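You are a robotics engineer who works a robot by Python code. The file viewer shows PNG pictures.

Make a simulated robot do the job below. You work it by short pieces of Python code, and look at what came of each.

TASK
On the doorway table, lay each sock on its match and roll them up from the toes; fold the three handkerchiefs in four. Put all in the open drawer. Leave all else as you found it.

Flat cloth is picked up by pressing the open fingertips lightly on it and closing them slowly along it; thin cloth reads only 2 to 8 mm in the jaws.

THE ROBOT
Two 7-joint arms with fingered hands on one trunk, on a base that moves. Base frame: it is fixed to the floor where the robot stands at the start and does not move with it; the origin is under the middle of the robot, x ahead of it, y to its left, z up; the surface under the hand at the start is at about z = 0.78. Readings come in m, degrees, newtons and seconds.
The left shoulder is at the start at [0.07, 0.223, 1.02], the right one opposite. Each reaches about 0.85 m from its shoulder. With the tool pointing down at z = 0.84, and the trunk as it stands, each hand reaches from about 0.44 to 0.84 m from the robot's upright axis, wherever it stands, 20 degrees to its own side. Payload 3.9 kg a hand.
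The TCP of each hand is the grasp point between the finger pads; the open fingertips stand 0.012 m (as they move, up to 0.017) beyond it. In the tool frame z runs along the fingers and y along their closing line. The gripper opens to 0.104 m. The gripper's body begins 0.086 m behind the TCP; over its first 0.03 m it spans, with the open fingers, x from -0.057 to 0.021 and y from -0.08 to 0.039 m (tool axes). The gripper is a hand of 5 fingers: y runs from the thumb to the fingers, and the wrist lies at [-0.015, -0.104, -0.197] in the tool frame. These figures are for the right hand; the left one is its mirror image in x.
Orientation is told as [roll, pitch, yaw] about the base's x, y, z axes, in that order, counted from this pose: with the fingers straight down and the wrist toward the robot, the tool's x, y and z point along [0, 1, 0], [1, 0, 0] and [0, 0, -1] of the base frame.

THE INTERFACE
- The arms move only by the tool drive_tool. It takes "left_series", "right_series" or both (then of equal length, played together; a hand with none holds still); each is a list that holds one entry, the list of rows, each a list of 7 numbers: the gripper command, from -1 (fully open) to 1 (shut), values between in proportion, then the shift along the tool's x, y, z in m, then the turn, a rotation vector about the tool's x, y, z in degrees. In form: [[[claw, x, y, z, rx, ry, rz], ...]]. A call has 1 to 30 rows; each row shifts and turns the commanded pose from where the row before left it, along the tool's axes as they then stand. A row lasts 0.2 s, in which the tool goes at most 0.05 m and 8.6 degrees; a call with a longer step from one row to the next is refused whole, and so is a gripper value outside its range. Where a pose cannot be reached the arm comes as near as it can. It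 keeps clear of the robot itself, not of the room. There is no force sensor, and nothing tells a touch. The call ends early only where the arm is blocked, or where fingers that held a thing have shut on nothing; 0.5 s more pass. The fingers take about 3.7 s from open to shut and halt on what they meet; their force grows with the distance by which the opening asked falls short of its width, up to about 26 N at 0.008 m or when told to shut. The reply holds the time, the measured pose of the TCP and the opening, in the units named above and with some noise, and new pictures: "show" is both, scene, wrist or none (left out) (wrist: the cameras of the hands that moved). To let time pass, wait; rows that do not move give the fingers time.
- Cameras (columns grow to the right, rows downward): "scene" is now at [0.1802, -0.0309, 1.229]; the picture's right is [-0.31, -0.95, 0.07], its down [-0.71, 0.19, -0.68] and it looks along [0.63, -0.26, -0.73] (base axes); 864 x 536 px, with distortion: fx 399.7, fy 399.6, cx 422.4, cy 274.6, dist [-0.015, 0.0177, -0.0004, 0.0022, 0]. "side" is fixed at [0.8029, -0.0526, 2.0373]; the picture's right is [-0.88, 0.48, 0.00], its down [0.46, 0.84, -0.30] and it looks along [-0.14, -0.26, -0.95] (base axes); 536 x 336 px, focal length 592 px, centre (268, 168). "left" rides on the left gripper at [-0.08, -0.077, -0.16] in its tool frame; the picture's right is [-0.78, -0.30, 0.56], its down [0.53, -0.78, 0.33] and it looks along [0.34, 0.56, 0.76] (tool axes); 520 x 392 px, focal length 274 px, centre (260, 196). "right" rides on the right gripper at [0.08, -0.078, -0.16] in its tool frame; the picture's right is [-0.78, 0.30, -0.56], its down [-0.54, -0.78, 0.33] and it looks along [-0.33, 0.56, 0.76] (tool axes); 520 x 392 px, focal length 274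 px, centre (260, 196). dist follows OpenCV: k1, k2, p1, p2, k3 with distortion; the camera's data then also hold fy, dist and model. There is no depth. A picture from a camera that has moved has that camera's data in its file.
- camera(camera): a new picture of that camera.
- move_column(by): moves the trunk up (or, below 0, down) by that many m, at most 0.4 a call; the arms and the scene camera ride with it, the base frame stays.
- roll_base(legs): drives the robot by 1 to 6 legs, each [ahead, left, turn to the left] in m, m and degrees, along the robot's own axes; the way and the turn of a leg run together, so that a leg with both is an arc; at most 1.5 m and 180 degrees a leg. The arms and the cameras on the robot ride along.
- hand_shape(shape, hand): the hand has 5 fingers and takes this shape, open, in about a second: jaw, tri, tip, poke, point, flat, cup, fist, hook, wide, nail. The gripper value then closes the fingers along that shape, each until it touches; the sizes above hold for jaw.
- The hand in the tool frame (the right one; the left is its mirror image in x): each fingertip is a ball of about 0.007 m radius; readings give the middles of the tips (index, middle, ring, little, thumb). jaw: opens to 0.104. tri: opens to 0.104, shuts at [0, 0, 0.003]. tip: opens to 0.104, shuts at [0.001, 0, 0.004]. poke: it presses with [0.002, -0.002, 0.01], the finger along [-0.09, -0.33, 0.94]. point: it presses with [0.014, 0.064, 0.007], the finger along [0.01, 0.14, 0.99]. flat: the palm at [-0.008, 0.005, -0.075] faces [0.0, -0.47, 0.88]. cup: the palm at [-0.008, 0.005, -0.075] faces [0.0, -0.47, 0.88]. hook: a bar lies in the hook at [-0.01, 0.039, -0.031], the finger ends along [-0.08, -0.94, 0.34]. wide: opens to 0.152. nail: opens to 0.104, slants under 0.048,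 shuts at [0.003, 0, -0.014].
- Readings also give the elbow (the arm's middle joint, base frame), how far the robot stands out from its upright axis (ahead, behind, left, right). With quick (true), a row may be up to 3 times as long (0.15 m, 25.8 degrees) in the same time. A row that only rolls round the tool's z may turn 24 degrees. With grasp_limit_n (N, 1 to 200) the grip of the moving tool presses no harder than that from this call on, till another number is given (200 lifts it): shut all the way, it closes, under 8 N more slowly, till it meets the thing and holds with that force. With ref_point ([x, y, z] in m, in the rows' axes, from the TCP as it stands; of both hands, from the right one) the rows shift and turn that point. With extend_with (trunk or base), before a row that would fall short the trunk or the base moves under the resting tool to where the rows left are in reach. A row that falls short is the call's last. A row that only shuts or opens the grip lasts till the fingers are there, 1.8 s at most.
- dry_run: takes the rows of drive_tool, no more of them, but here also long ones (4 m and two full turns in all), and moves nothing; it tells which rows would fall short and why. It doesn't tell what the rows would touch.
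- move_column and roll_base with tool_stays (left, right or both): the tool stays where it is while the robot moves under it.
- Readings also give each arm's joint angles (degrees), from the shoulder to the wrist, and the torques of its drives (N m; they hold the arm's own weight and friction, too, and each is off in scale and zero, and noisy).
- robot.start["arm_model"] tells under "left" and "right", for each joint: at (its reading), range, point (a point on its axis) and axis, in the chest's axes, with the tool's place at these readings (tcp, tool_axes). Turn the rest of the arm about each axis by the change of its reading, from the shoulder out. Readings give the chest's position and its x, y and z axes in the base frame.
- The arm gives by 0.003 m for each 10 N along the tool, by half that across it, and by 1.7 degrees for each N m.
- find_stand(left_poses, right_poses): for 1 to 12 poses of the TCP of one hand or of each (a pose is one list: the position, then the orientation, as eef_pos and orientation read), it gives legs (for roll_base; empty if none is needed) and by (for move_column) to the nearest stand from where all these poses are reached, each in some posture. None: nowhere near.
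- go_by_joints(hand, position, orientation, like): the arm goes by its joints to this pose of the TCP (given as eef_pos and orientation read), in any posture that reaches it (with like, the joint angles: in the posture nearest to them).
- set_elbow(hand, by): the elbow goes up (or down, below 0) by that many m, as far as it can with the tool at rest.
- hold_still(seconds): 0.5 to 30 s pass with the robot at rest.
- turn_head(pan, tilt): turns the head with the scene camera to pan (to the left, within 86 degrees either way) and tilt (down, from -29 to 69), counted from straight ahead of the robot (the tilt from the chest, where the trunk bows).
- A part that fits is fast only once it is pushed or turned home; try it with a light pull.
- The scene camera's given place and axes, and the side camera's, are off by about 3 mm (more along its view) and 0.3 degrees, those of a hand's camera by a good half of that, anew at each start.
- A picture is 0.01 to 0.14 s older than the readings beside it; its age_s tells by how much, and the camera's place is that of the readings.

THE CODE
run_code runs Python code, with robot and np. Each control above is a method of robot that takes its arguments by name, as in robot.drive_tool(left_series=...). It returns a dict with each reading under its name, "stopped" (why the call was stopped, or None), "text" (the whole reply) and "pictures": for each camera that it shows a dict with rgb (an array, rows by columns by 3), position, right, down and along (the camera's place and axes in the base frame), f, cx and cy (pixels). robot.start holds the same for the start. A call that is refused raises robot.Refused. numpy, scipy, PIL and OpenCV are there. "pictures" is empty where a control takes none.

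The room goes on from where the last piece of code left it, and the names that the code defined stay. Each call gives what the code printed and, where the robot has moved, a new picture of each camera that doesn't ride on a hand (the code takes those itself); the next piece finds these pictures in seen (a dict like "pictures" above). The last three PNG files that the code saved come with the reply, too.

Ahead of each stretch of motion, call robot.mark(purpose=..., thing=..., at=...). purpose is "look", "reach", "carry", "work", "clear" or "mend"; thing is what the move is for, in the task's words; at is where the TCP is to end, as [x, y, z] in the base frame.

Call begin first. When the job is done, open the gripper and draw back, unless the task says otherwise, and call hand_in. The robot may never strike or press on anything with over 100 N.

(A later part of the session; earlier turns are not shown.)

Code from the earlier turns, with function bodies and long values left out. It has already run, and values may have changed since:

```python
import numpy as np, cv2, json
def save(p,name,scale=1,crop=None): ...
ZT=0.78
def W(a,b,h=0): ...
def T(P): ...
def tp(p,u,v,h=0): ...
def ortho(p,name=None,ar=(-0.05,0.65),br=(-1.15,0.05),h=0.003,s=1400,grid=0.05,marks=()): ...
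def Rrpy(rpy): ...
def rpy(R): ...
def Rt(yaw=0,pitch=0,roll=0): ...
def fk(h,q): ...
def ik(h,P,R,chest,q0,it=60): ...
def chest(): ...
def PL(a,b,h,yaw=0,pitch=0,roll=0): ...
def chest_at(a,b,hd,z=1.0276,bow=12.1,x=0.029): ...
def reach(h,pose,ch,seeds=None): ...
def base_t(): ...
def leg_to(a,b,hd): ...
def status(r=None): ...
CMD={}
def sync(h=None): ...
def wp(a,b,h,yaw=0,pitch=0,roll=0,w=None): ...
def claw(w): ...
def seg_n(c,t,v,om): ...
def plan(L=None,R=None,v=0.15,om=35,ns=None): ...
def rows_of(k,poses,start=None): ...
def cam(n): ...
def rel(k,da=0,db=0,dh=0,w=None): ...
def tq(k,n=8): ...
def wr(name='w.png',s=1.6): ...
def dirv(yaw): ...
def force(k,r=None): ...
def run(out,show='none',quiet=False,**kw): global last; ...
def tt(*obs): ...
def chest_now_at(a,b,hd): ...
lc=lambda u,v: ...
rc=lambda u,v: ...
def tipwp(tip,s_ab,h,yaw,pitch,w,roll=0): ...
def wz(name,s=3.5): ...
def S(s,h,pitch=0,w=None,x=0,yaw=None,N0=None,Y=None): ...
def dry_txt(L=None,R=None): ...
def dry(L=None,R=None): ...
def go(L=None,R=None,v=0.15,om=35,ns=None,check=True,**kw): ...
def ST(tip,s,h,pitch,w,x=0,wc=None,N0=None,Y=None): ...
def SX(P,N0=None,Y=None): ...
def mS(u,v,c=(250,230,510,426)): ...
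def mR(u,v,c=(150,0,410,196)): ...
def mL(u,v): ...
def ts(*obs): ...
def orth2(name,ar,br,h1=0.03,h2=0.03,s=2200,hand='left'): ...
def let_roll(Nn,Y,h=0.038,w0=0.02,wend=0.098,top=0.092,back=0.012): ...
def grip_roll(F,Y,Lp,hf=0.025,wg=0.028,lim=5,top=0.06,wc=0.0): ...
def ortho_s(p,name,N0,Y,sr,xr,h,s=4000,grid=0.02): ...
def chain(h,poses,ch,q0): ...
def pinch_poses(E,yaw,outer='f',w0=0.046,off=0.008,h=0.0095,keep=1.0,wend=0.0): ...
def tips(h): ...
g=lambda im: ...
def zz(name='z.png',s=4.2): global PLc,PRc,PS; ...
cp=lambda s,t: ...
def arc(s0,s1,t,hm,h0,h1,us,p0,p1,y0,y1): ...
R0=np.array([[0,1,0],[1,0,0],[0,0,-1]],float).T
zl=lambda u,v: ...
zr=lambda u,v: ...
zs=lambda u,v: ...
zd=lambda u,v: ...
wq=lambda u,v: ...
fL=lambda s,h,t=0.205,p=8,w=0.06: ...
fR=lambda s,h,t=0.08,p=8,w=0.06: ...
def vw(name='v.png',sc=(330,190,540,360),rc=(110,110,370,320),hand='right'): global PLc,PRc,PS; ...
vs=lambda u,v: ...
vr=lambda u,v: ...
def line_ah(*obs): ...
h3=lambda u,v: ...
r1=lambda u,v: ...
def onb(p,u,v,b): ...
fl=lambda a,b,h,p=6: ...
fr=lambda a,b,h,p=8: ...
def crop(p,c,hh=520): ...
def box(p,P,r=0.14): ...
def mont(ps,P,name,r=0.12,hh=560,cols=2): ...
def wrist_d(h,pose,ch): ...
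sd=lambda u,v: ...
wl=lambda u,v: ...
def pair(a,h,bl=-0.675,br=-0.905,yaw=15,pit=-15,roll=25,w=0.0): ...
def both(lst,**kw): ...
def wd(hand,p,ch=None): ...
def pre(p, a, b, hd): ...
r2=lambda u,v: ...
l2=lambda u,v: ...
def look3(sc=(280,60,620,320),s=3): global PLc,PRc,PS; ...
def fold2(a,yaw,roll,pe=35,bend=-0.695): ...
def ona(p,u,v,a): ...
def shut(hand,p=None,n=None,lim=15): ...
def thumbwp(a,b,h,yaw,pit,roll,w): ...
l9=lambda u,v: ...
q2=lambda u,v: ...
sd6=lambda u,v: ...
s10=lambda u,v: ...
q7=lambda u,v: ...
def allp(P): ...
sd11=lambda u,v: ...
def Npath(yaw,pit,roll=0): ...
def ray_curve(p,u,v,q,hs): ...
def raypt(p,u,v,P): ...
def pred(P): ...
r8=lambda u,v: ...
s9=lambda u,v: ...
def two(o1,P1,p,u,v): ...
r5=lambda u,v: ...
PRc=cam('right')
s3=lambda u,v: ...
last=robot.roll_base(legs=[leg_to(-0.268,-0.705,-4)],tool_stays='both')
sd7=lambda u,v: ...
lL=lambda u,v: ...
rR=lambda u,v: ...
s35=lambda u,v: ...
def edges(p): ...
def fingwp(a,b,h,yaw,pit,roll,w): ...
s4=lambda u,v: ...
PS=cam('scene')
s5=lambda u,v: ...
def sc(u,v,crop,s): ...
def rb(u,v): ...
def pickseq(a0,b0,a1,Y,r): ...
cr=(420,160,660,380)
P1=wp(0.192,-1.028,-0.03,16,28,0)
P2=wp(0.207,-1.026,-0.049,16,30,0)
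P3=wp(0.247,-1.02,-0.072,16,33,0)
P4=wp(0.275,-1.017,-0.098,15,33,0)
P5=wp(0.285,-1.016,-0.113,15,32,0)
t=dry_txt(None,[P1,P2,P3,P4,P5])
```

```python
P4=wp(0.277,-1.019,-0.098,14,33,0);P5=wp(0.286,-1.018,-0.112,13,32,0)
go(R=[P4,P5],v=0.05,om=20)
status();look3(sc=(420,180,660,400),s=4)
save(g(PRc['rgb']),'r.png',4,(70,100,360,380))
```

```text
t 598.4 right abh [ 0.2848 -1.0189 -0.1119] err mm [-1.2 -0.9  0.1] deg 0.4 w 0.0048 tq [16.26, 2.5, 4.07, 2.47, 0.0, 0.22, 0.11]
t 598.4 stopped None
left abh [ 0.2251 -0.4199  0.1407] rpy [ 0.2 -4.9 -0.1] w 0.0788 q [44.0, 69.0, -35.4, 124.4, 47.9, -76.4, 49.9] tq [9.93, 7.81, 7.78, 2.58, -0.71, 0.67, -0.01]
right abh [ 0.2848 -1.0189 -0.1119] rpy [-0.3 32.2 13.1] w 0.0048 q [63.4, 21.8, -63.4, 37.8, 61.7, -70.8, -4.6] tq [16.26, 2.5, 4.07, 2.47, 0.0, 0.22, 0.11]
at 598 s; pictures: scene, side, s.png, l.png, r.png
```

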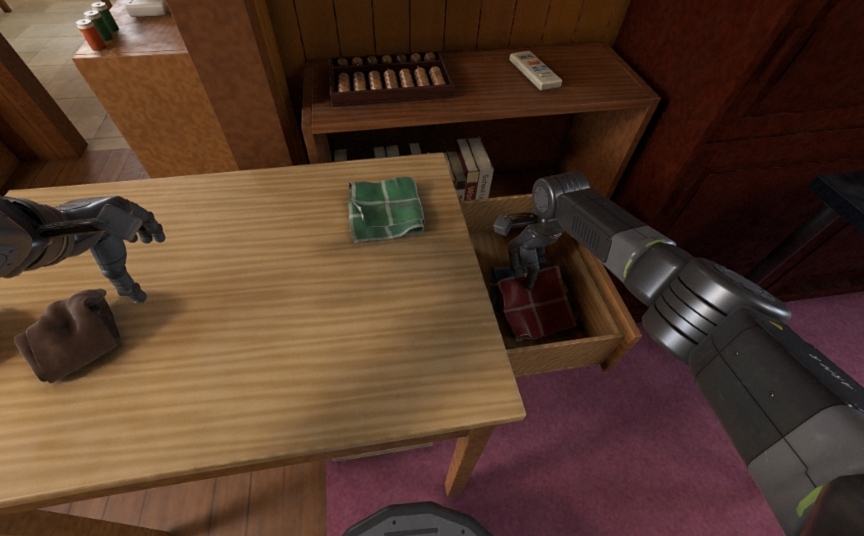

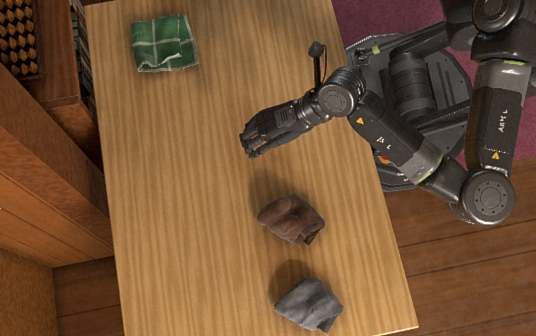

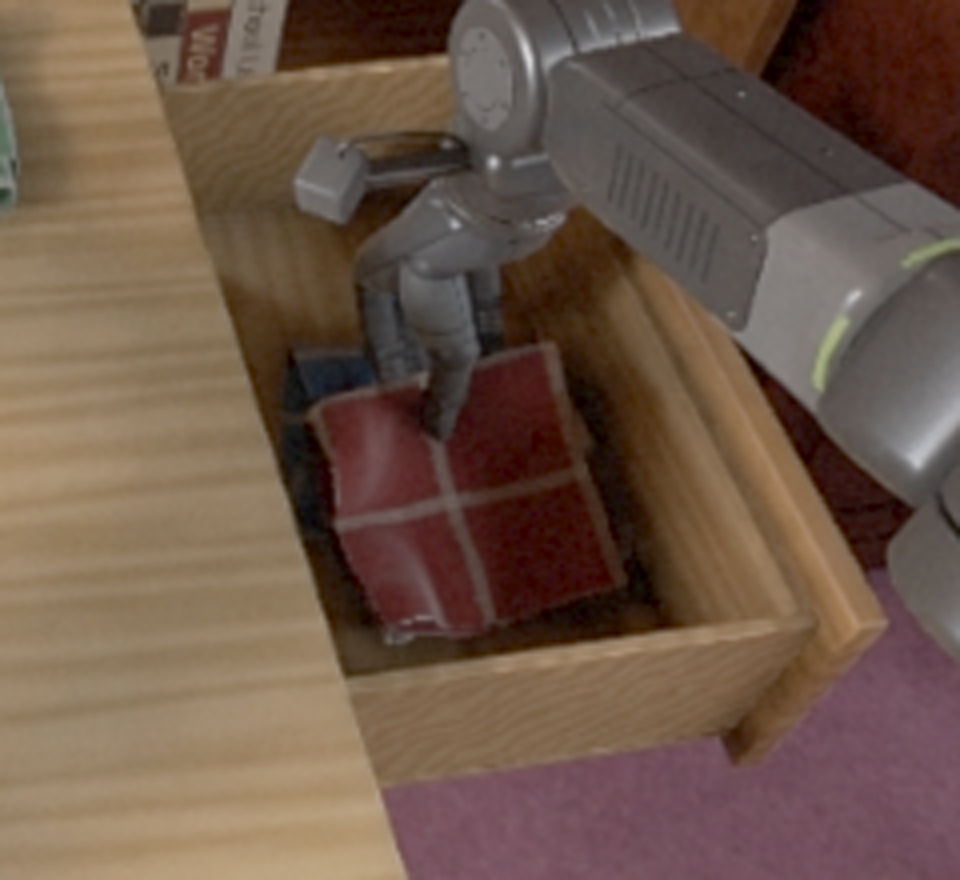

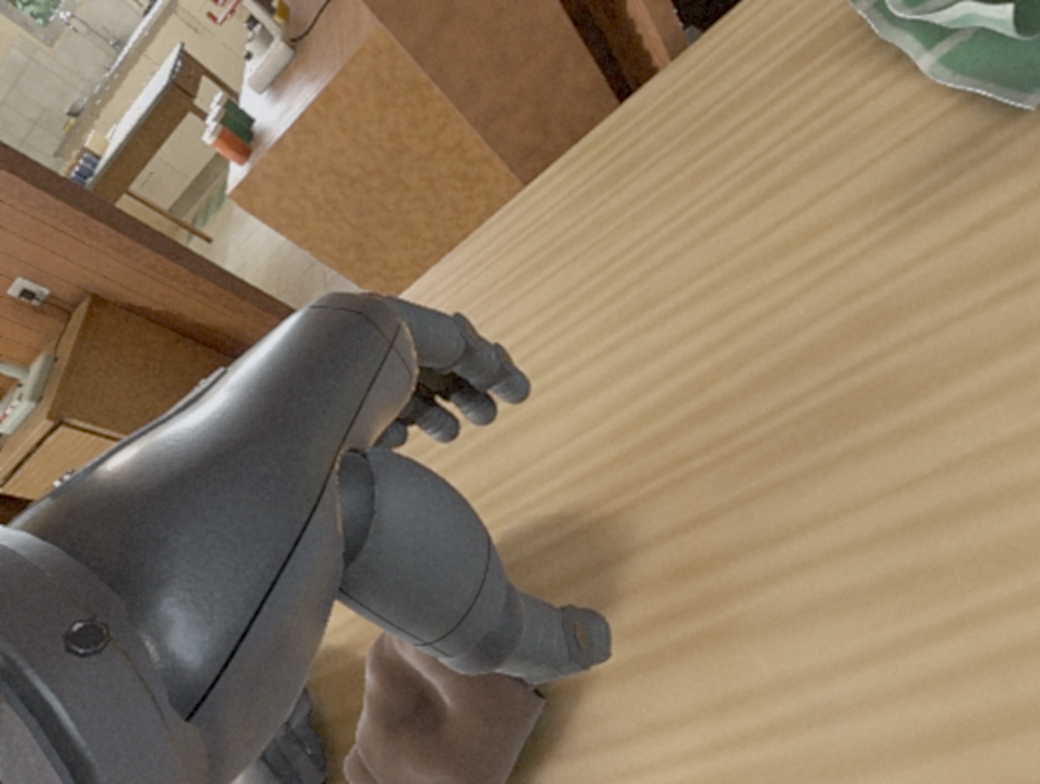

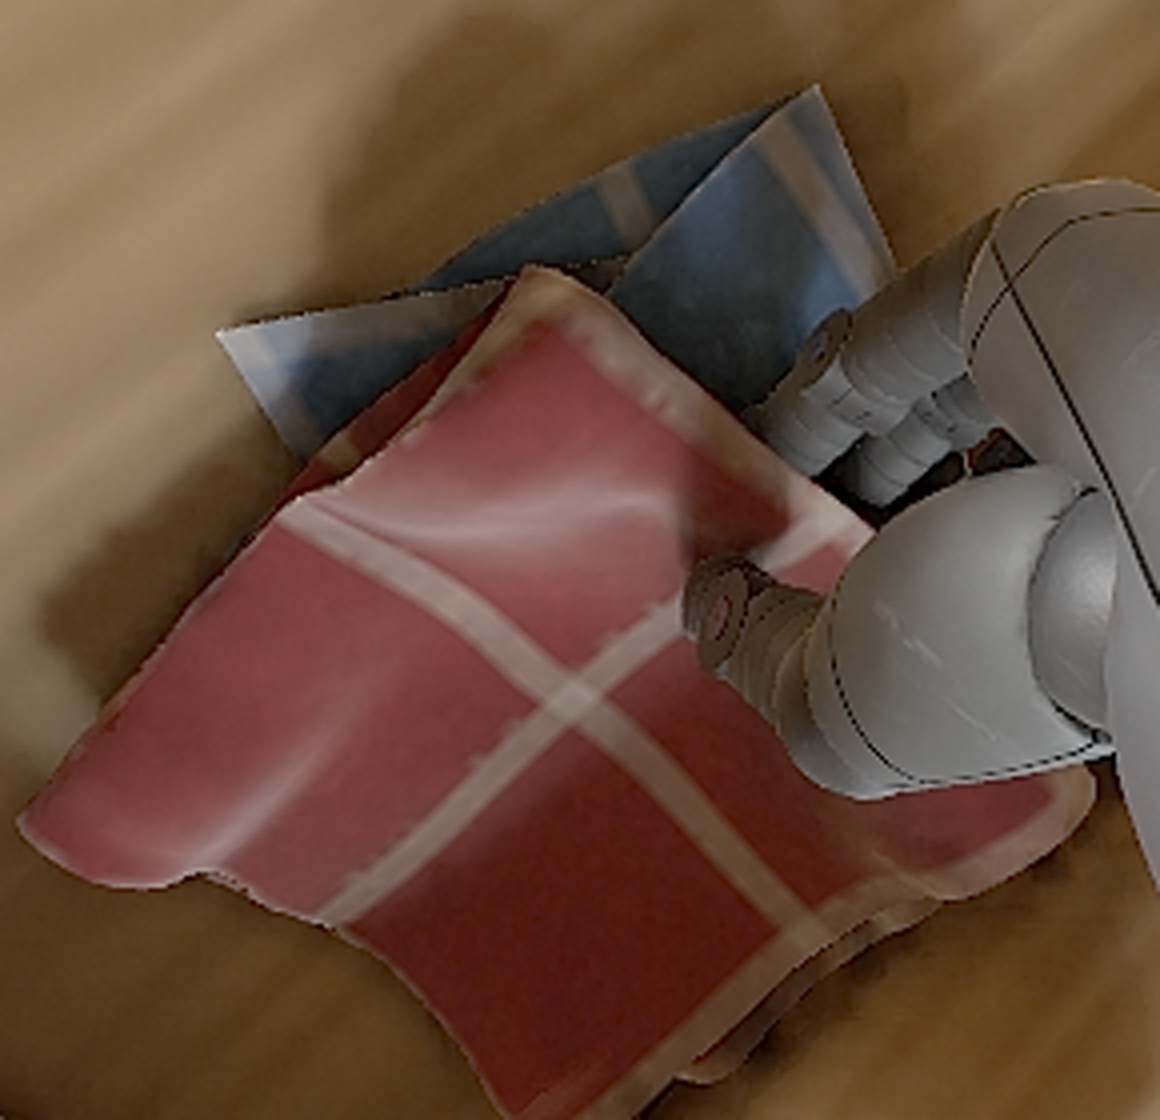

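```python
robot.mark(purpose='clear',thing='red handkerchief',at=[float(x) for x in W(0.31,-1.0,0.02)])
go(R=[wp(0.289,-1.018,-0.109,13,29,0,0.035),wp(0.302,-1.016,-0.10,13,23,0,0.07)],ns=[6,7])
look3(sc=(420,180,660,400),s=4);PRb=PRc
print(tips('right'))
```

```text
t 601.5 right abh [ 0.3014 -1.0162 -0.1   ] err mm [-0.6 -0.2  0. ] deg 0.2 w 0.0672 tq [15.96, 3.1, 4.86, 2.68, 0.01, 0.32, 0.09]
[[ 0.3359275  -1.002245   -0.12057812]
 [ 0.33984986 -1.01868365 -0.12017096]
 [ 0.34529044 -1.03466349 -0.11630771]
 [ 0.3549903  -1.0471792  -0.10520097]
 [ 0.26091646 -1.02569336 -0.08616623]]
at 602 s; pictures: scene, side, s.png, l.png, r.png
```

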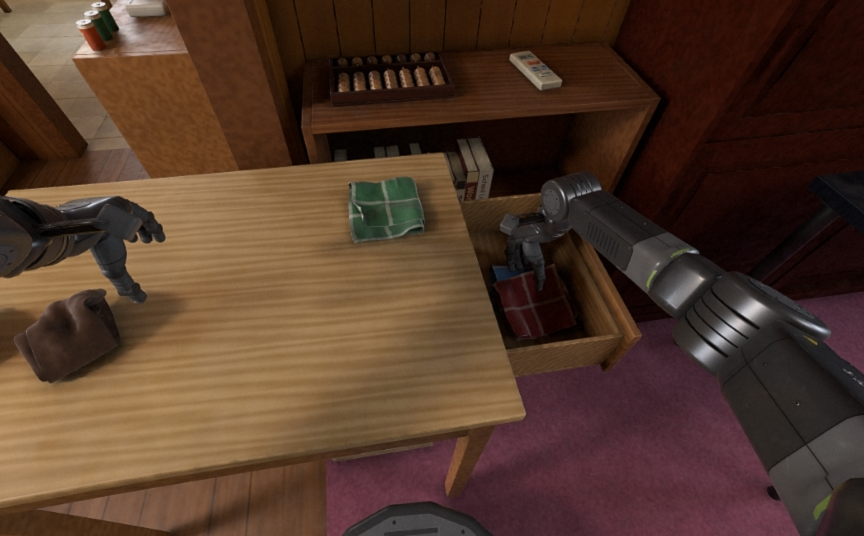

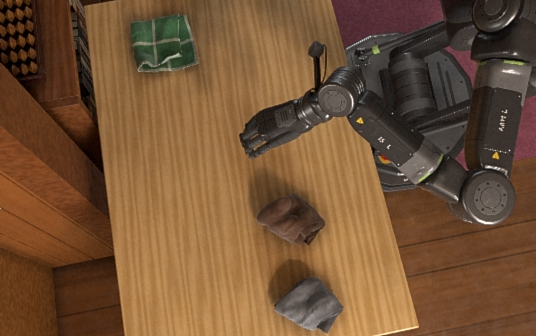

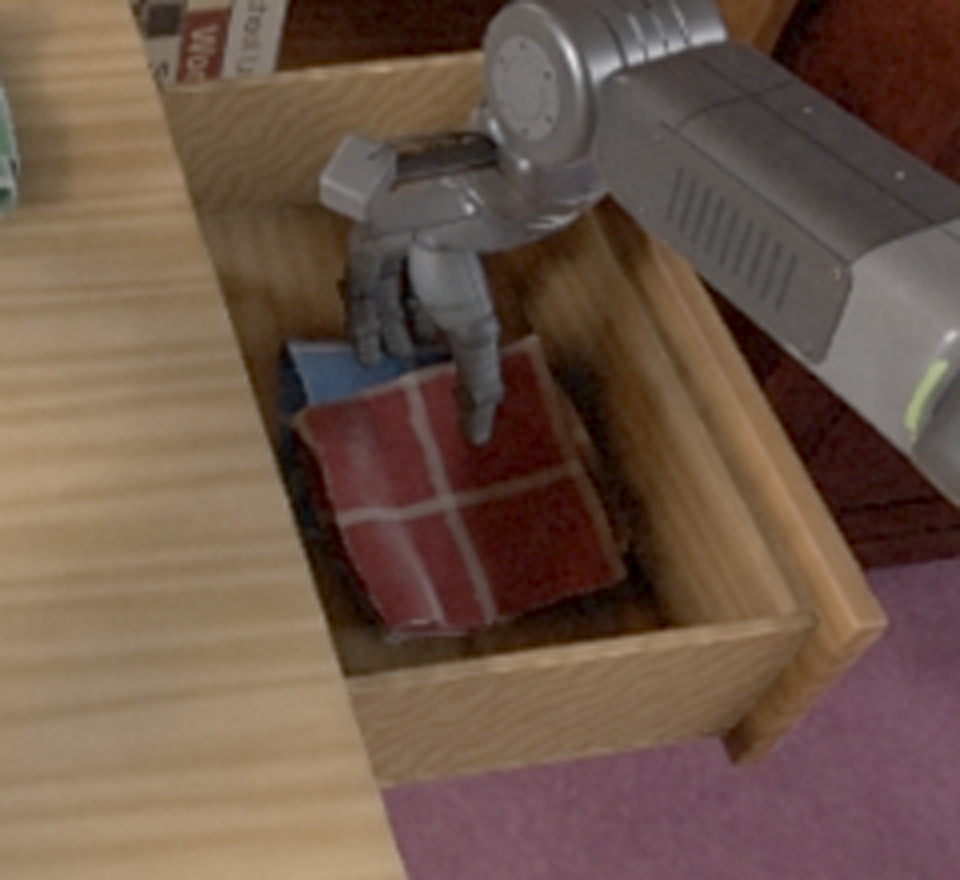

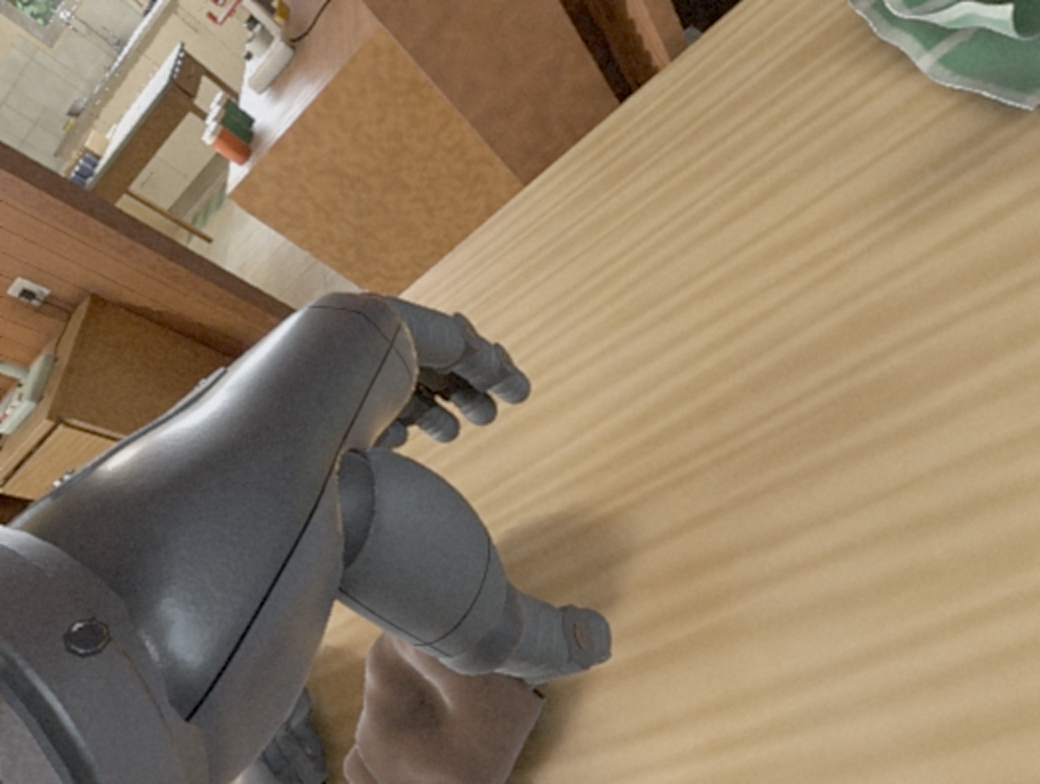

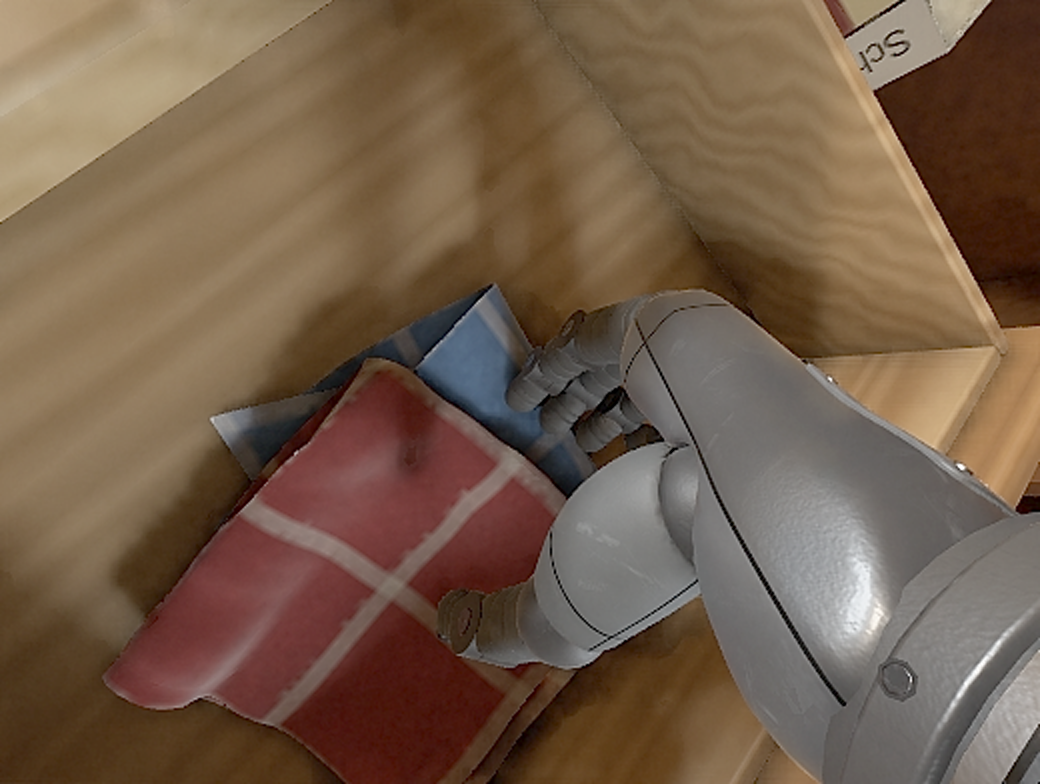

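```python
from scipy.spatial.transform import Rotation as Rot
def topose(p):
    e=Rot.from_matrix(p[1]@R0.T).as_euler('xyz',degrees=True)
    return [float(x) for x in p[0]]+[float(x) for x in e]
print(np.round(topose(CMD['right']),3),last['right_eef_pos'],last['right_orientation'])
lay=[wp(0.40,-1.02,-0.115,12,22,0),wp(0.33,-1.02,-0.03,14,33,0)]
for a1,Y,r in ((0.42,88,0),(0.42,84,-10),(0.36,88,0),(0.33,88,0)):
    SQ=pickseq(0.42,-0.773,a1,Y,r)
    res=robot.find_stand(right_poses=[topose(p) for p in SQ[1:6]+lay])
    print(a1,Y,r,res['text'][:250] if res else None)
```

```text
[ 0.49 -1.01  0.68 -0.   23.   -4.5 ] [0.4891, -1.0098, 0.68] [0.0, 23.1, -4.3]
0.42 88 0 legs: [[0.0, -0.15, 0.0], [0.0, 0.0, 30.0]]
by: -0.2
0.42 84 -10 legs: [[0.075, 0.075, 0.0]]
by: -0.2
0.36 88 0 legs: [[0.0, 0.0, 30.0]]
by: -0.2
0.33 88 0 legs: [[0.075, 0.075, 0.0]]
by: -0.2
at 602 s; pictures: scene, side
```

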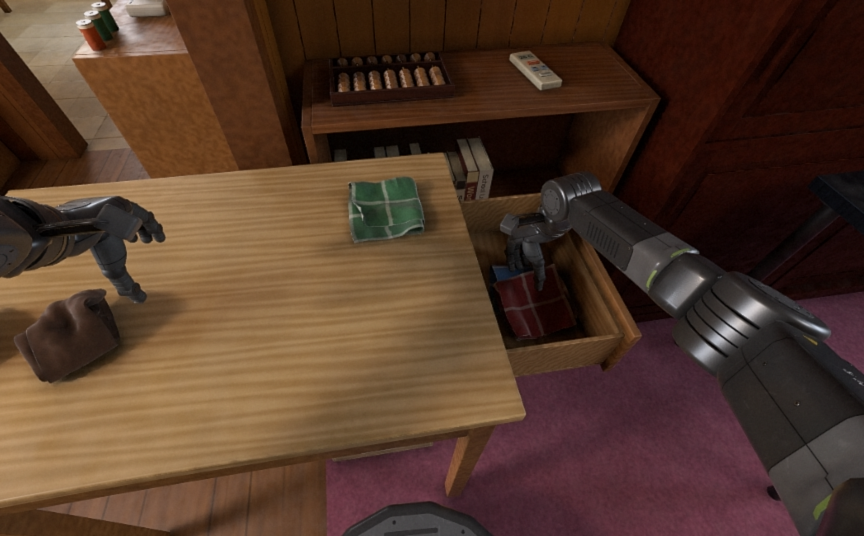

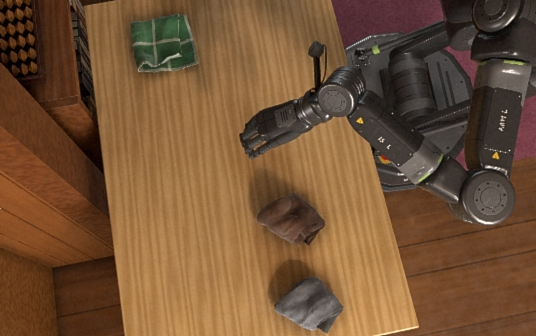

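```python
print(robot.start['chest position'],robot.start['chest axes'])
am=robot.start['arm_model']['right'];print({k:(v if k!='joints' else None) for k,v in am.items()} if isinstance(am,dict) else am)
try:
    for j in am['joints']: print(j)
except Exception as e: print(e)
```

```text
[0.0314, -0.0022, 1.0276] [[0.9778, 0.0005, -0.2096], [0.0, 1.0, 0.0021], [0.2096, -0.0021, 0.9778]]
{'at': [64.94, 134.8, -36.08, 123.74, 122.96, -58.18, 3.27], 'range': [[-66.0, 170.0], [-23.0, 147.0], [-147.0, 147.0], [2.0, 144.0], [-164.0, 164.0], [-115.0, 115.0], [-172.0, 172.0]], 'point': [[0.0389, -0.1513, 0.0008], [0.0389, -0.2209, 0.0009], [-0.0239, -0.2905, 0.0304], [-0.156, -0.4613, 0.1101], [-0.0663, -0.4729, 0.15], [0.1298, -0.4628, 0.211], [0.1714, -0.4629, 0.175]], 'axis': [[-0.0005, -1.0, 0.0021], [-0.4228, -0.0017, -0.9062], [-0.6389, -0.7087, 0.2994], [-0.2705, 0.5712, 0.775], [0.9538, 0.0493, 0.2965], [0.0371, -0.9982, 0.0466], [0.7563, -0.0024, -0.6542]], 'slides': [False, False, False, False, False, False, False], 'tcp': [0.2734, -0.4484, 0.0401], 'tool_axes': [[0.0003, 1.0, -0.0034], [0.9776, 0.0005, 0.2103], [0.2103, -0.0034, -0.9776]]}
'joints'
at 602 s; pictures: none, as the robot has not moved
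```

```python
def sh_at(a,b,hd,dz,side=-1):
    x=0.031+(-dz)*0.37; z=1.13+dz-ZT
    c,s=np.cos(np.radians(hd)),np.sin(np.radians(hd))
    return np.array([a+x*c-side*0.221*s,b+x*s+side*0.221*c,z])
def wr(p,side=-1): return T(p[0]+p[1]@np.array([side*0.015,-0.104,-0.197]))
a0,b0,h0=base_t()
print('limit',np.linalg.norm(wr(wp(0.27,-1.005,-0.128,6,42,0))-sh_at(a0,b0,h0,0))-0.004)
lay=[wp(0.40,-1.02,-0.115,12,22,0),wp(0.37,-1.02,-0.08,14,30,0)]
for hd in (-4.3,10,18):
  for dz in (0,-0.11,-0.16):
    s_=sh_at(a0,b0,hd,dz)
    out=[]
    for a1,Y,r in ((0.42,88,0),(0.36,88,0),(0.32,88,0)):
        SQ=pickseq(0.42,-0.773,a1,Y,r)
        out.append(np.round([np.linalg.norm(wr(p)-s_) for p in (SQ[1],SQ[4])],3))
    print(hd,dz,out,np.round([np.linalg.norm(wr(p)-s_) for p in lay],3))
```

```text
limit 0.6341652564969964
-4.3 0 [array([0.691, 0.76 ]), array([0.691, 0.708]), array([0.691, 0.673])] [0.685 0.673]
-4.3 -0.11 [array([0.639, 0.687]), array([0.639, 0.632]), array([0.639, 0.596])] [0.615 0.607]
-4.3 -0.16 [array([0.62 , 0.658]), array([0.62 , 0.602]), array([0.62 , 0.566])] [0.587 0.583]
10 0 [array([0.638, 0.715]), array([0.638, 0.664]), array([0.638, 0.631])] [0.637 0.624]
10 -0.11 [array([0.584, 0.644]), array([0.584, 0.591]), array([0.584, 0.556])] [0.567 0.559]
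10 -0.16 [array([0.566, 0.616]), array([0.566, 0.562]), array([0.566, 0.527])] [0.541 0.536]
18 0 [array([0.609, 0.694]), array([0.609, 0.644]), array([0.609, 0.611])] [0.614 0.599]
18 -0.11 [array([0.557, 0.626]), array([0.557, 0.573]), array([0.557, 0.539])] [0.546 0.537]
18 -0.16 [array([0.539, 0.6  ]), array([0.539, 0.547]), array([0.539, 0.512])] [0.521 0.515]
at 602 s; pictures: none, as the robot has not moved
```

```python
up=[wp(0.306,-1.02,-0.04,16,16,0),wp(0.31,-1.045,0.09,40,3,0,0.06)]
for hd in (22,30):
  for a1,Y,r in ((0.35,88,0),(0.37,86,-3),(0.33,88,0)):
    SQ=pickseq(0.42,-0.773,a1,Y,r)
    seq=SQ+[wp(a1-0.003,-0.955,0.055,82,-30,0),wp(0.33,-1.0,0.085,62,-10,0),wp(0.30,-1.012,0.07,32,12,0),wp(0.28,-1.012,0.04,12,25,0),wp(0.33,-1.02,-0.03,14,33,0),wp(0.37,-1.02,-0.08,14,30,0),wp(0.40,-1.02,-0.115,12,22,0)]
    print(hd,a1,Y,r,dry_txt(None,up+[pre(p,a0,b0,hd) for p in seq]).split('\n')[0][:260])
```

```text
22 0.35 88 0 every row is in reach
22 0.37 86 -3 every row is in reach
22 0.33 88 0 every row is in reach
30 0.35 88 0 every row is in reach
30 0.37 86 -3 every row is in reach
30 0.33 88 0 every row is in reach
at 602 s; pictures: scene, side
```

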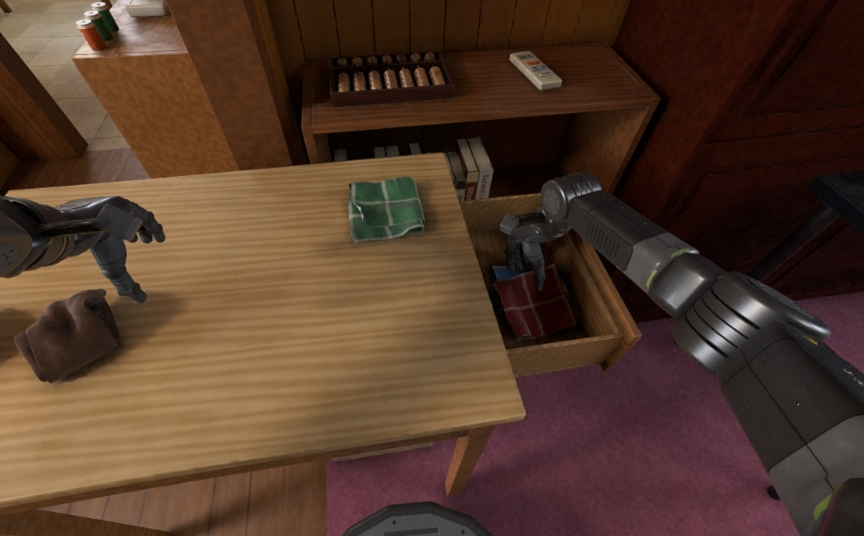

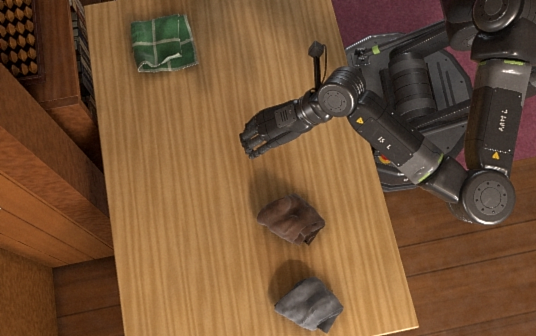

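```python
go(R=up,v=0.14,om=35)
look3(sc=(420,180,660,400),s=4)
PS_red,PR_red=PS,PRc
save(g(PS['rgb']),'a.png',5,(450,220,620,370))
robot.mark(purpose='reach',thing='green handkerchief',at=[float(x) for x in W(0.417,-0.81,0.015)])
last=robot.roll_base(legs=[[0,0,30.0]]);sync()
last=robot.turn_head(pan=-33,tilt=48);sync()
print(base_t());status()
PS=cam('scene');PRc=cam('right');PLc=cam('left')
save(g(PRc['rgb']),'r.png',2);save(g(PS['rgb']),'s.png',3,(280,120,620,380))
```

```text
t 603.6 right abh [ 0.3094 -1.0458  0.0892] err mm [-0.6 -0.8 -0.8] deg 0.4 w 0.06 tq [15.32, 3.24, 6.97, 2.28, 0.42, 0.57, 0.13]
[-0.26409011 -0.70378683 26.3       ]
t 606.9 stopped None
left abh [ 0.0118 -0.2112  0.141 ] rpy [ 0.2 -4.9 30.4] w 0.0788 q [44.0, 68.9, -35.5, 124.3, 47.8, -76.4, 49.9] tq [10.0, 7.67, 7.79, 2.59, -0.73, 0.62, -0.01]
right abh [ 0.4017 -0.7064  0.0899] rpy [ 0.2  3.1 70.7] w 0.0596 q [65.8, 45.3, -49.9, 72.1, 80.8, -70.6, -28.1] tq [14.89, 3.38, 7.06, 2.46, 0.45, 0.59, 0.07]
at 607 s; pictures: scene, side, a.png, r.png, s.png
```

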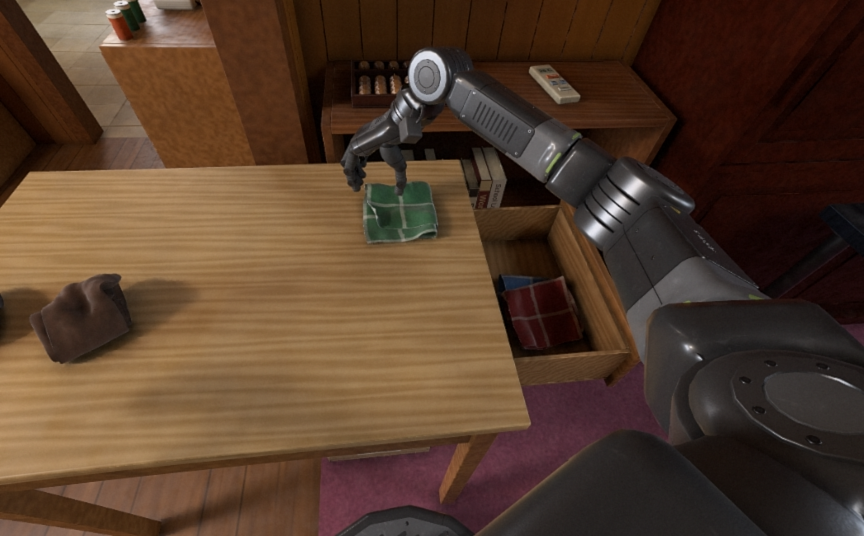

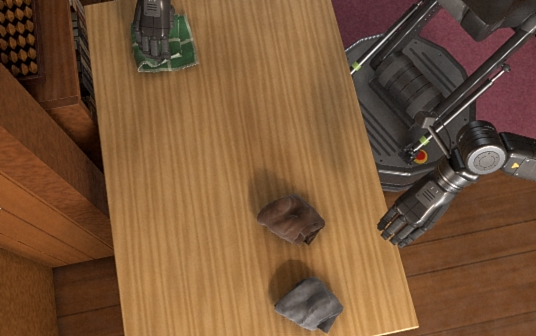

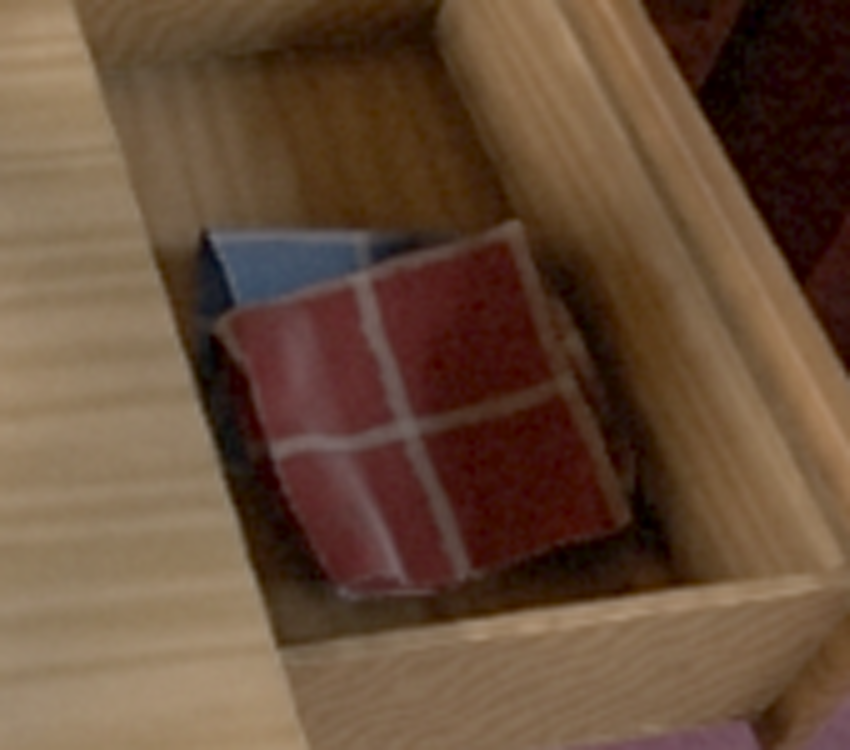

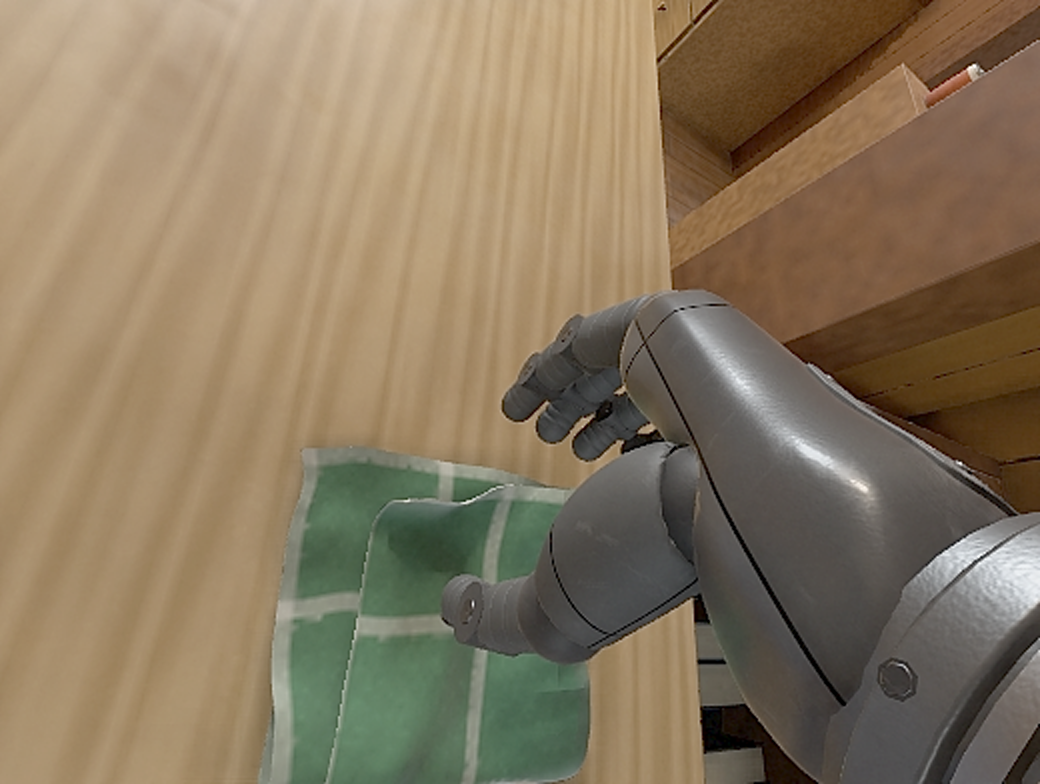

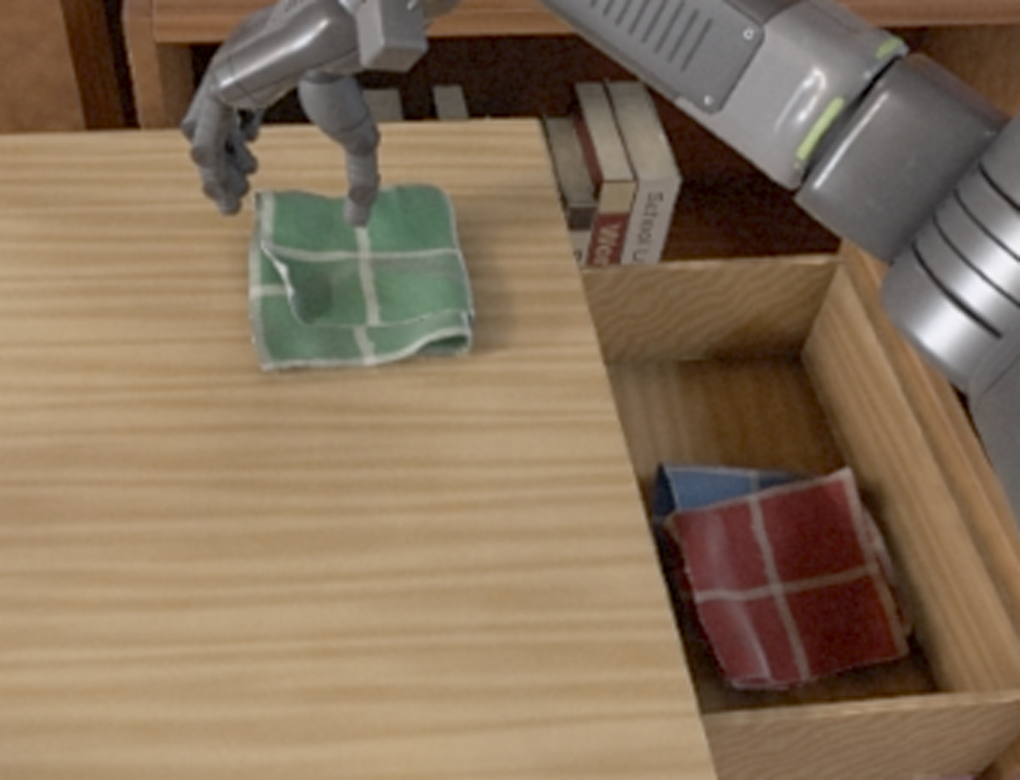

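```python
cr=(280,120,620,380)
print('edge',tp(PS,280+545/3,120+125/3,0),tp(PS,280+700/3,120+700/3,0))
print('green apex',tp(PS,280+462/3,120+258/3,0.02),tp(PS,280+470/3,120+335/3,0.02),'corner',tp(PS,280+263/3,120+367/3,0.003),tp(PRc,303/2,450/2,0.003))
def pr(u,v): return (PS_red,450+u/5,220+v/5)
save(g(PR_red['rgb']),'r.png',2)
for a1,Y,r in ((0.37,88,0),(0.36,88,0),(0.38,86,-2)):
    SQ=pickseq(0.424,-0.773,a1,Y,r)
    seq=SQ+[wp(a1-0.003,-0.955,0.055,82,-30,0),wp(0.33,-1.0,0.085,62,-10,0),wp(0.30,-1.012,0.07,32,12,0),wp(0.28,-1.012,0.04,12,25,0),wp(0.33,-1.02,-0.03,14,33,0),wp(0.37,-1.02,-0.08,14,30,0),wp(0.40,-1.02,-0.115,12,22,0)]
    print(a1,Y,r,dry_txt(None,seq).split('\n')[0][:260])
```

```text
edge [ 0.5929 -0.9015  0.    ] [ 0.1065 -0.8976  0.    ]
green apex [ 0.4262 -0.8143  0.02  ] [ 0.3558 -0.8101  0.02  ] corner [ 0.354  -0.6809  0.003 ] [ 0.3472 -0.6824  0.003 ]
0.37 88 0 every row is in reach
0.36 88 0 every row is in reach
0.38 86 -2 every row is in reach
at 607 s; pictures: scene, side, r.png
```

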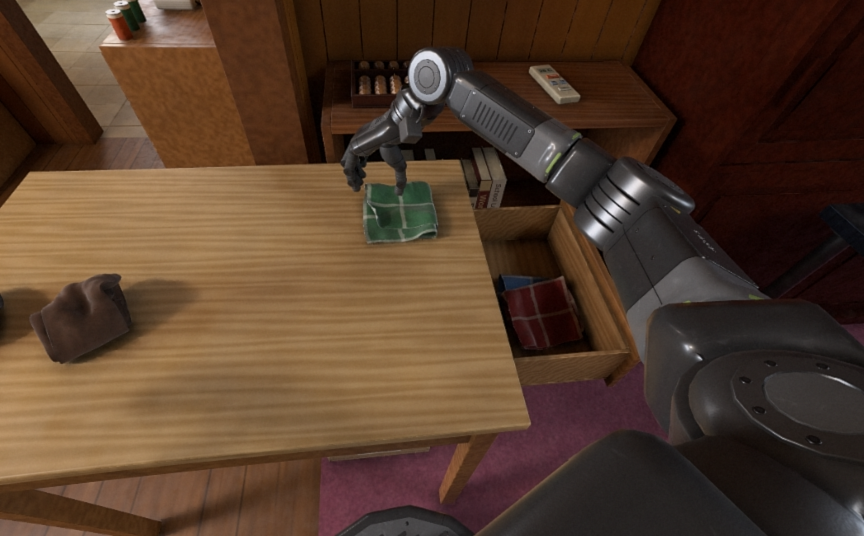

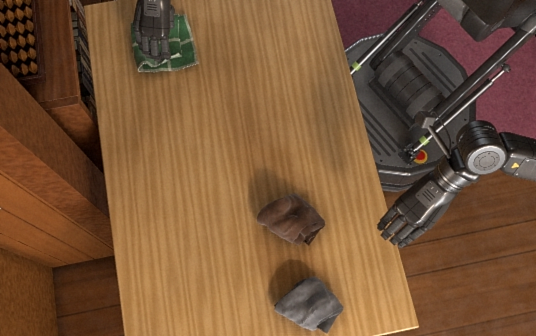

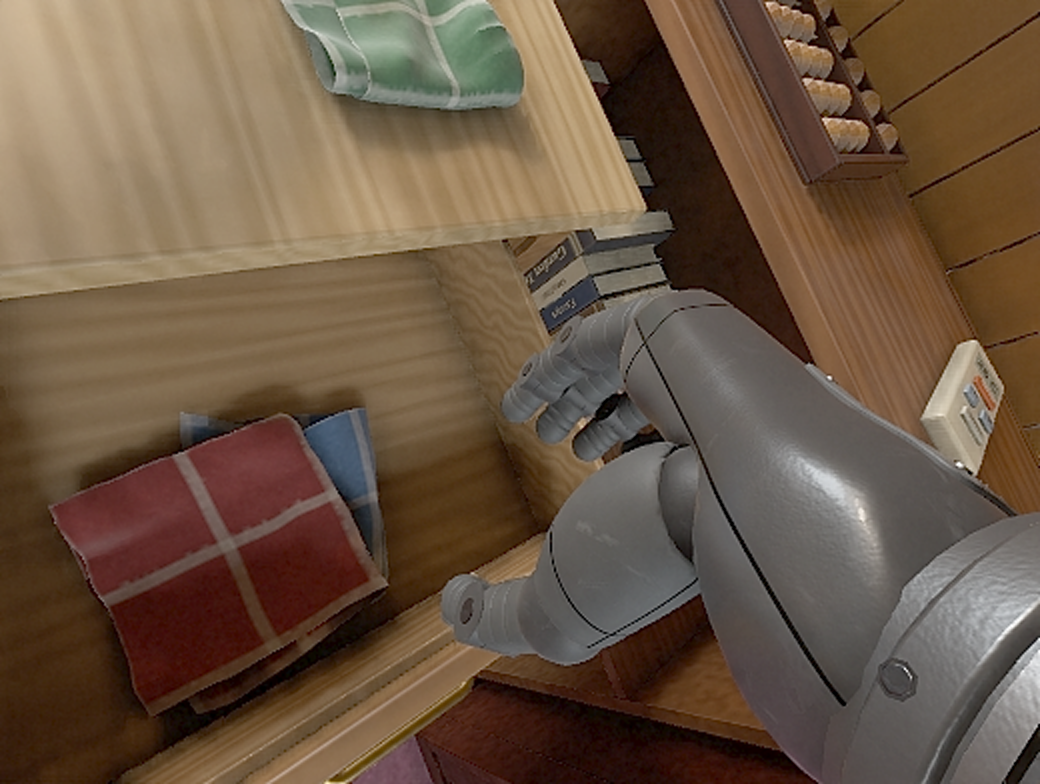

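```python
def rr(u,v): return (PR_red,u/2,v/2)
print('red crL');tt(pr(222,322),rr(285,416));print('red crR');tt(pr(521,222),rr(387,583));print('red cross');tt(pr(408,430),rr(229,545));print('red NL');tt(pr(335,586),rr(52,510));print('red NR');tt(pr(630,522),rr(150,714))
SQ=pickseq(0.423,-0.774,0.37,88,0)
go(R=[fingwp(0.421,-0.765,0.065,87,3,0,0.06),fingwp(0.423,-0.774,0.035,88,3,0,0.06)],v=0.13,om=35)
go(R=[SQ[1]],v=0.04)
robot.mark(purpose='work',thing='green handkerchief',at=[float(x) for x in SQ[4][0]])
go(R=[SQ[2]],v=0.06,om=25)
status();look3(sc=(330,140,590,340),s=4);print(tips('right'))
```

```text
red crL
[ 0.3062 -0.955  -0.1238] [0.3 0.3]
red crR
[ 0.3184 -1.0814 -0.0944] [1.6 1.6]
red cross
[ 0.2516 -1.021  -0.1391] [0.4 0.4]
red NL
[ 0.1804 -0.9673 -0.1301] [1.6 1.6]
red NR
[ 0.1901 -1.0885 -0.1284] [0.6 0.6]
t 609.0 right abh [ 0.4198 -0.8111  0.0404] err mm [ 0.1 -0.4 -0. ] deg 0.2 w 0.0596 tq [14.11, 5.96, 5.86, 2.75, 0.75, 0.29, 0.11]
t 610.3 right abh [ 0.4193 -0.8106  0.0154] err mm [-0.4  0.   0.5] deg 0.3 w 0.0596 tq [12.99, 5.13, 5.71, 2.85, 0.67, 0.3, 0.05]
t 611.8 right abh [ 0.3919 -0.8685  0.0153] err mm [-0.4  0.2  1. ] deg 0.1 w 0.0592 tq [11.07, 7.42, 5.86, 1.8, 0.51, 0.09, 0.01]
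t 611.8 stopped None
left abh [ 0.0115 -0.2118  0.1414] rpy [ 0.2 -5.  30.4] w 0.0788 q [44.0, 68.9, -35.5, 124.3, 47.8, -76.4, 49.9] tq [10.26, 7.73, 7.78, 2.7, -0.73, 0.6, -0.01]
right abh [ 0.3919 -0.8685  0.0153] rpy [-0.1  2.  88. ] w 0.0592 q [52.5, 57.0, -43.0, 61.9, 99.3, -74.8, -70.5] tq [11.07, 7.42, 5.86, 1.8, 0.51, 0.09, 0.01]
[[ 0.38763694 -0.83084857  0.00967715]
 [ 0.40462638 -0.83142685  0.01010656]
 [ 0.42079714 -0.83236135  0.01385   ]
 [ 0.43639622 -0.82916863  0.02625424]
 [ 0.39047143 -0.90718436  0.01414847]]
at 612 s; pictures: scene, side, s.png, l.png, r.png
```

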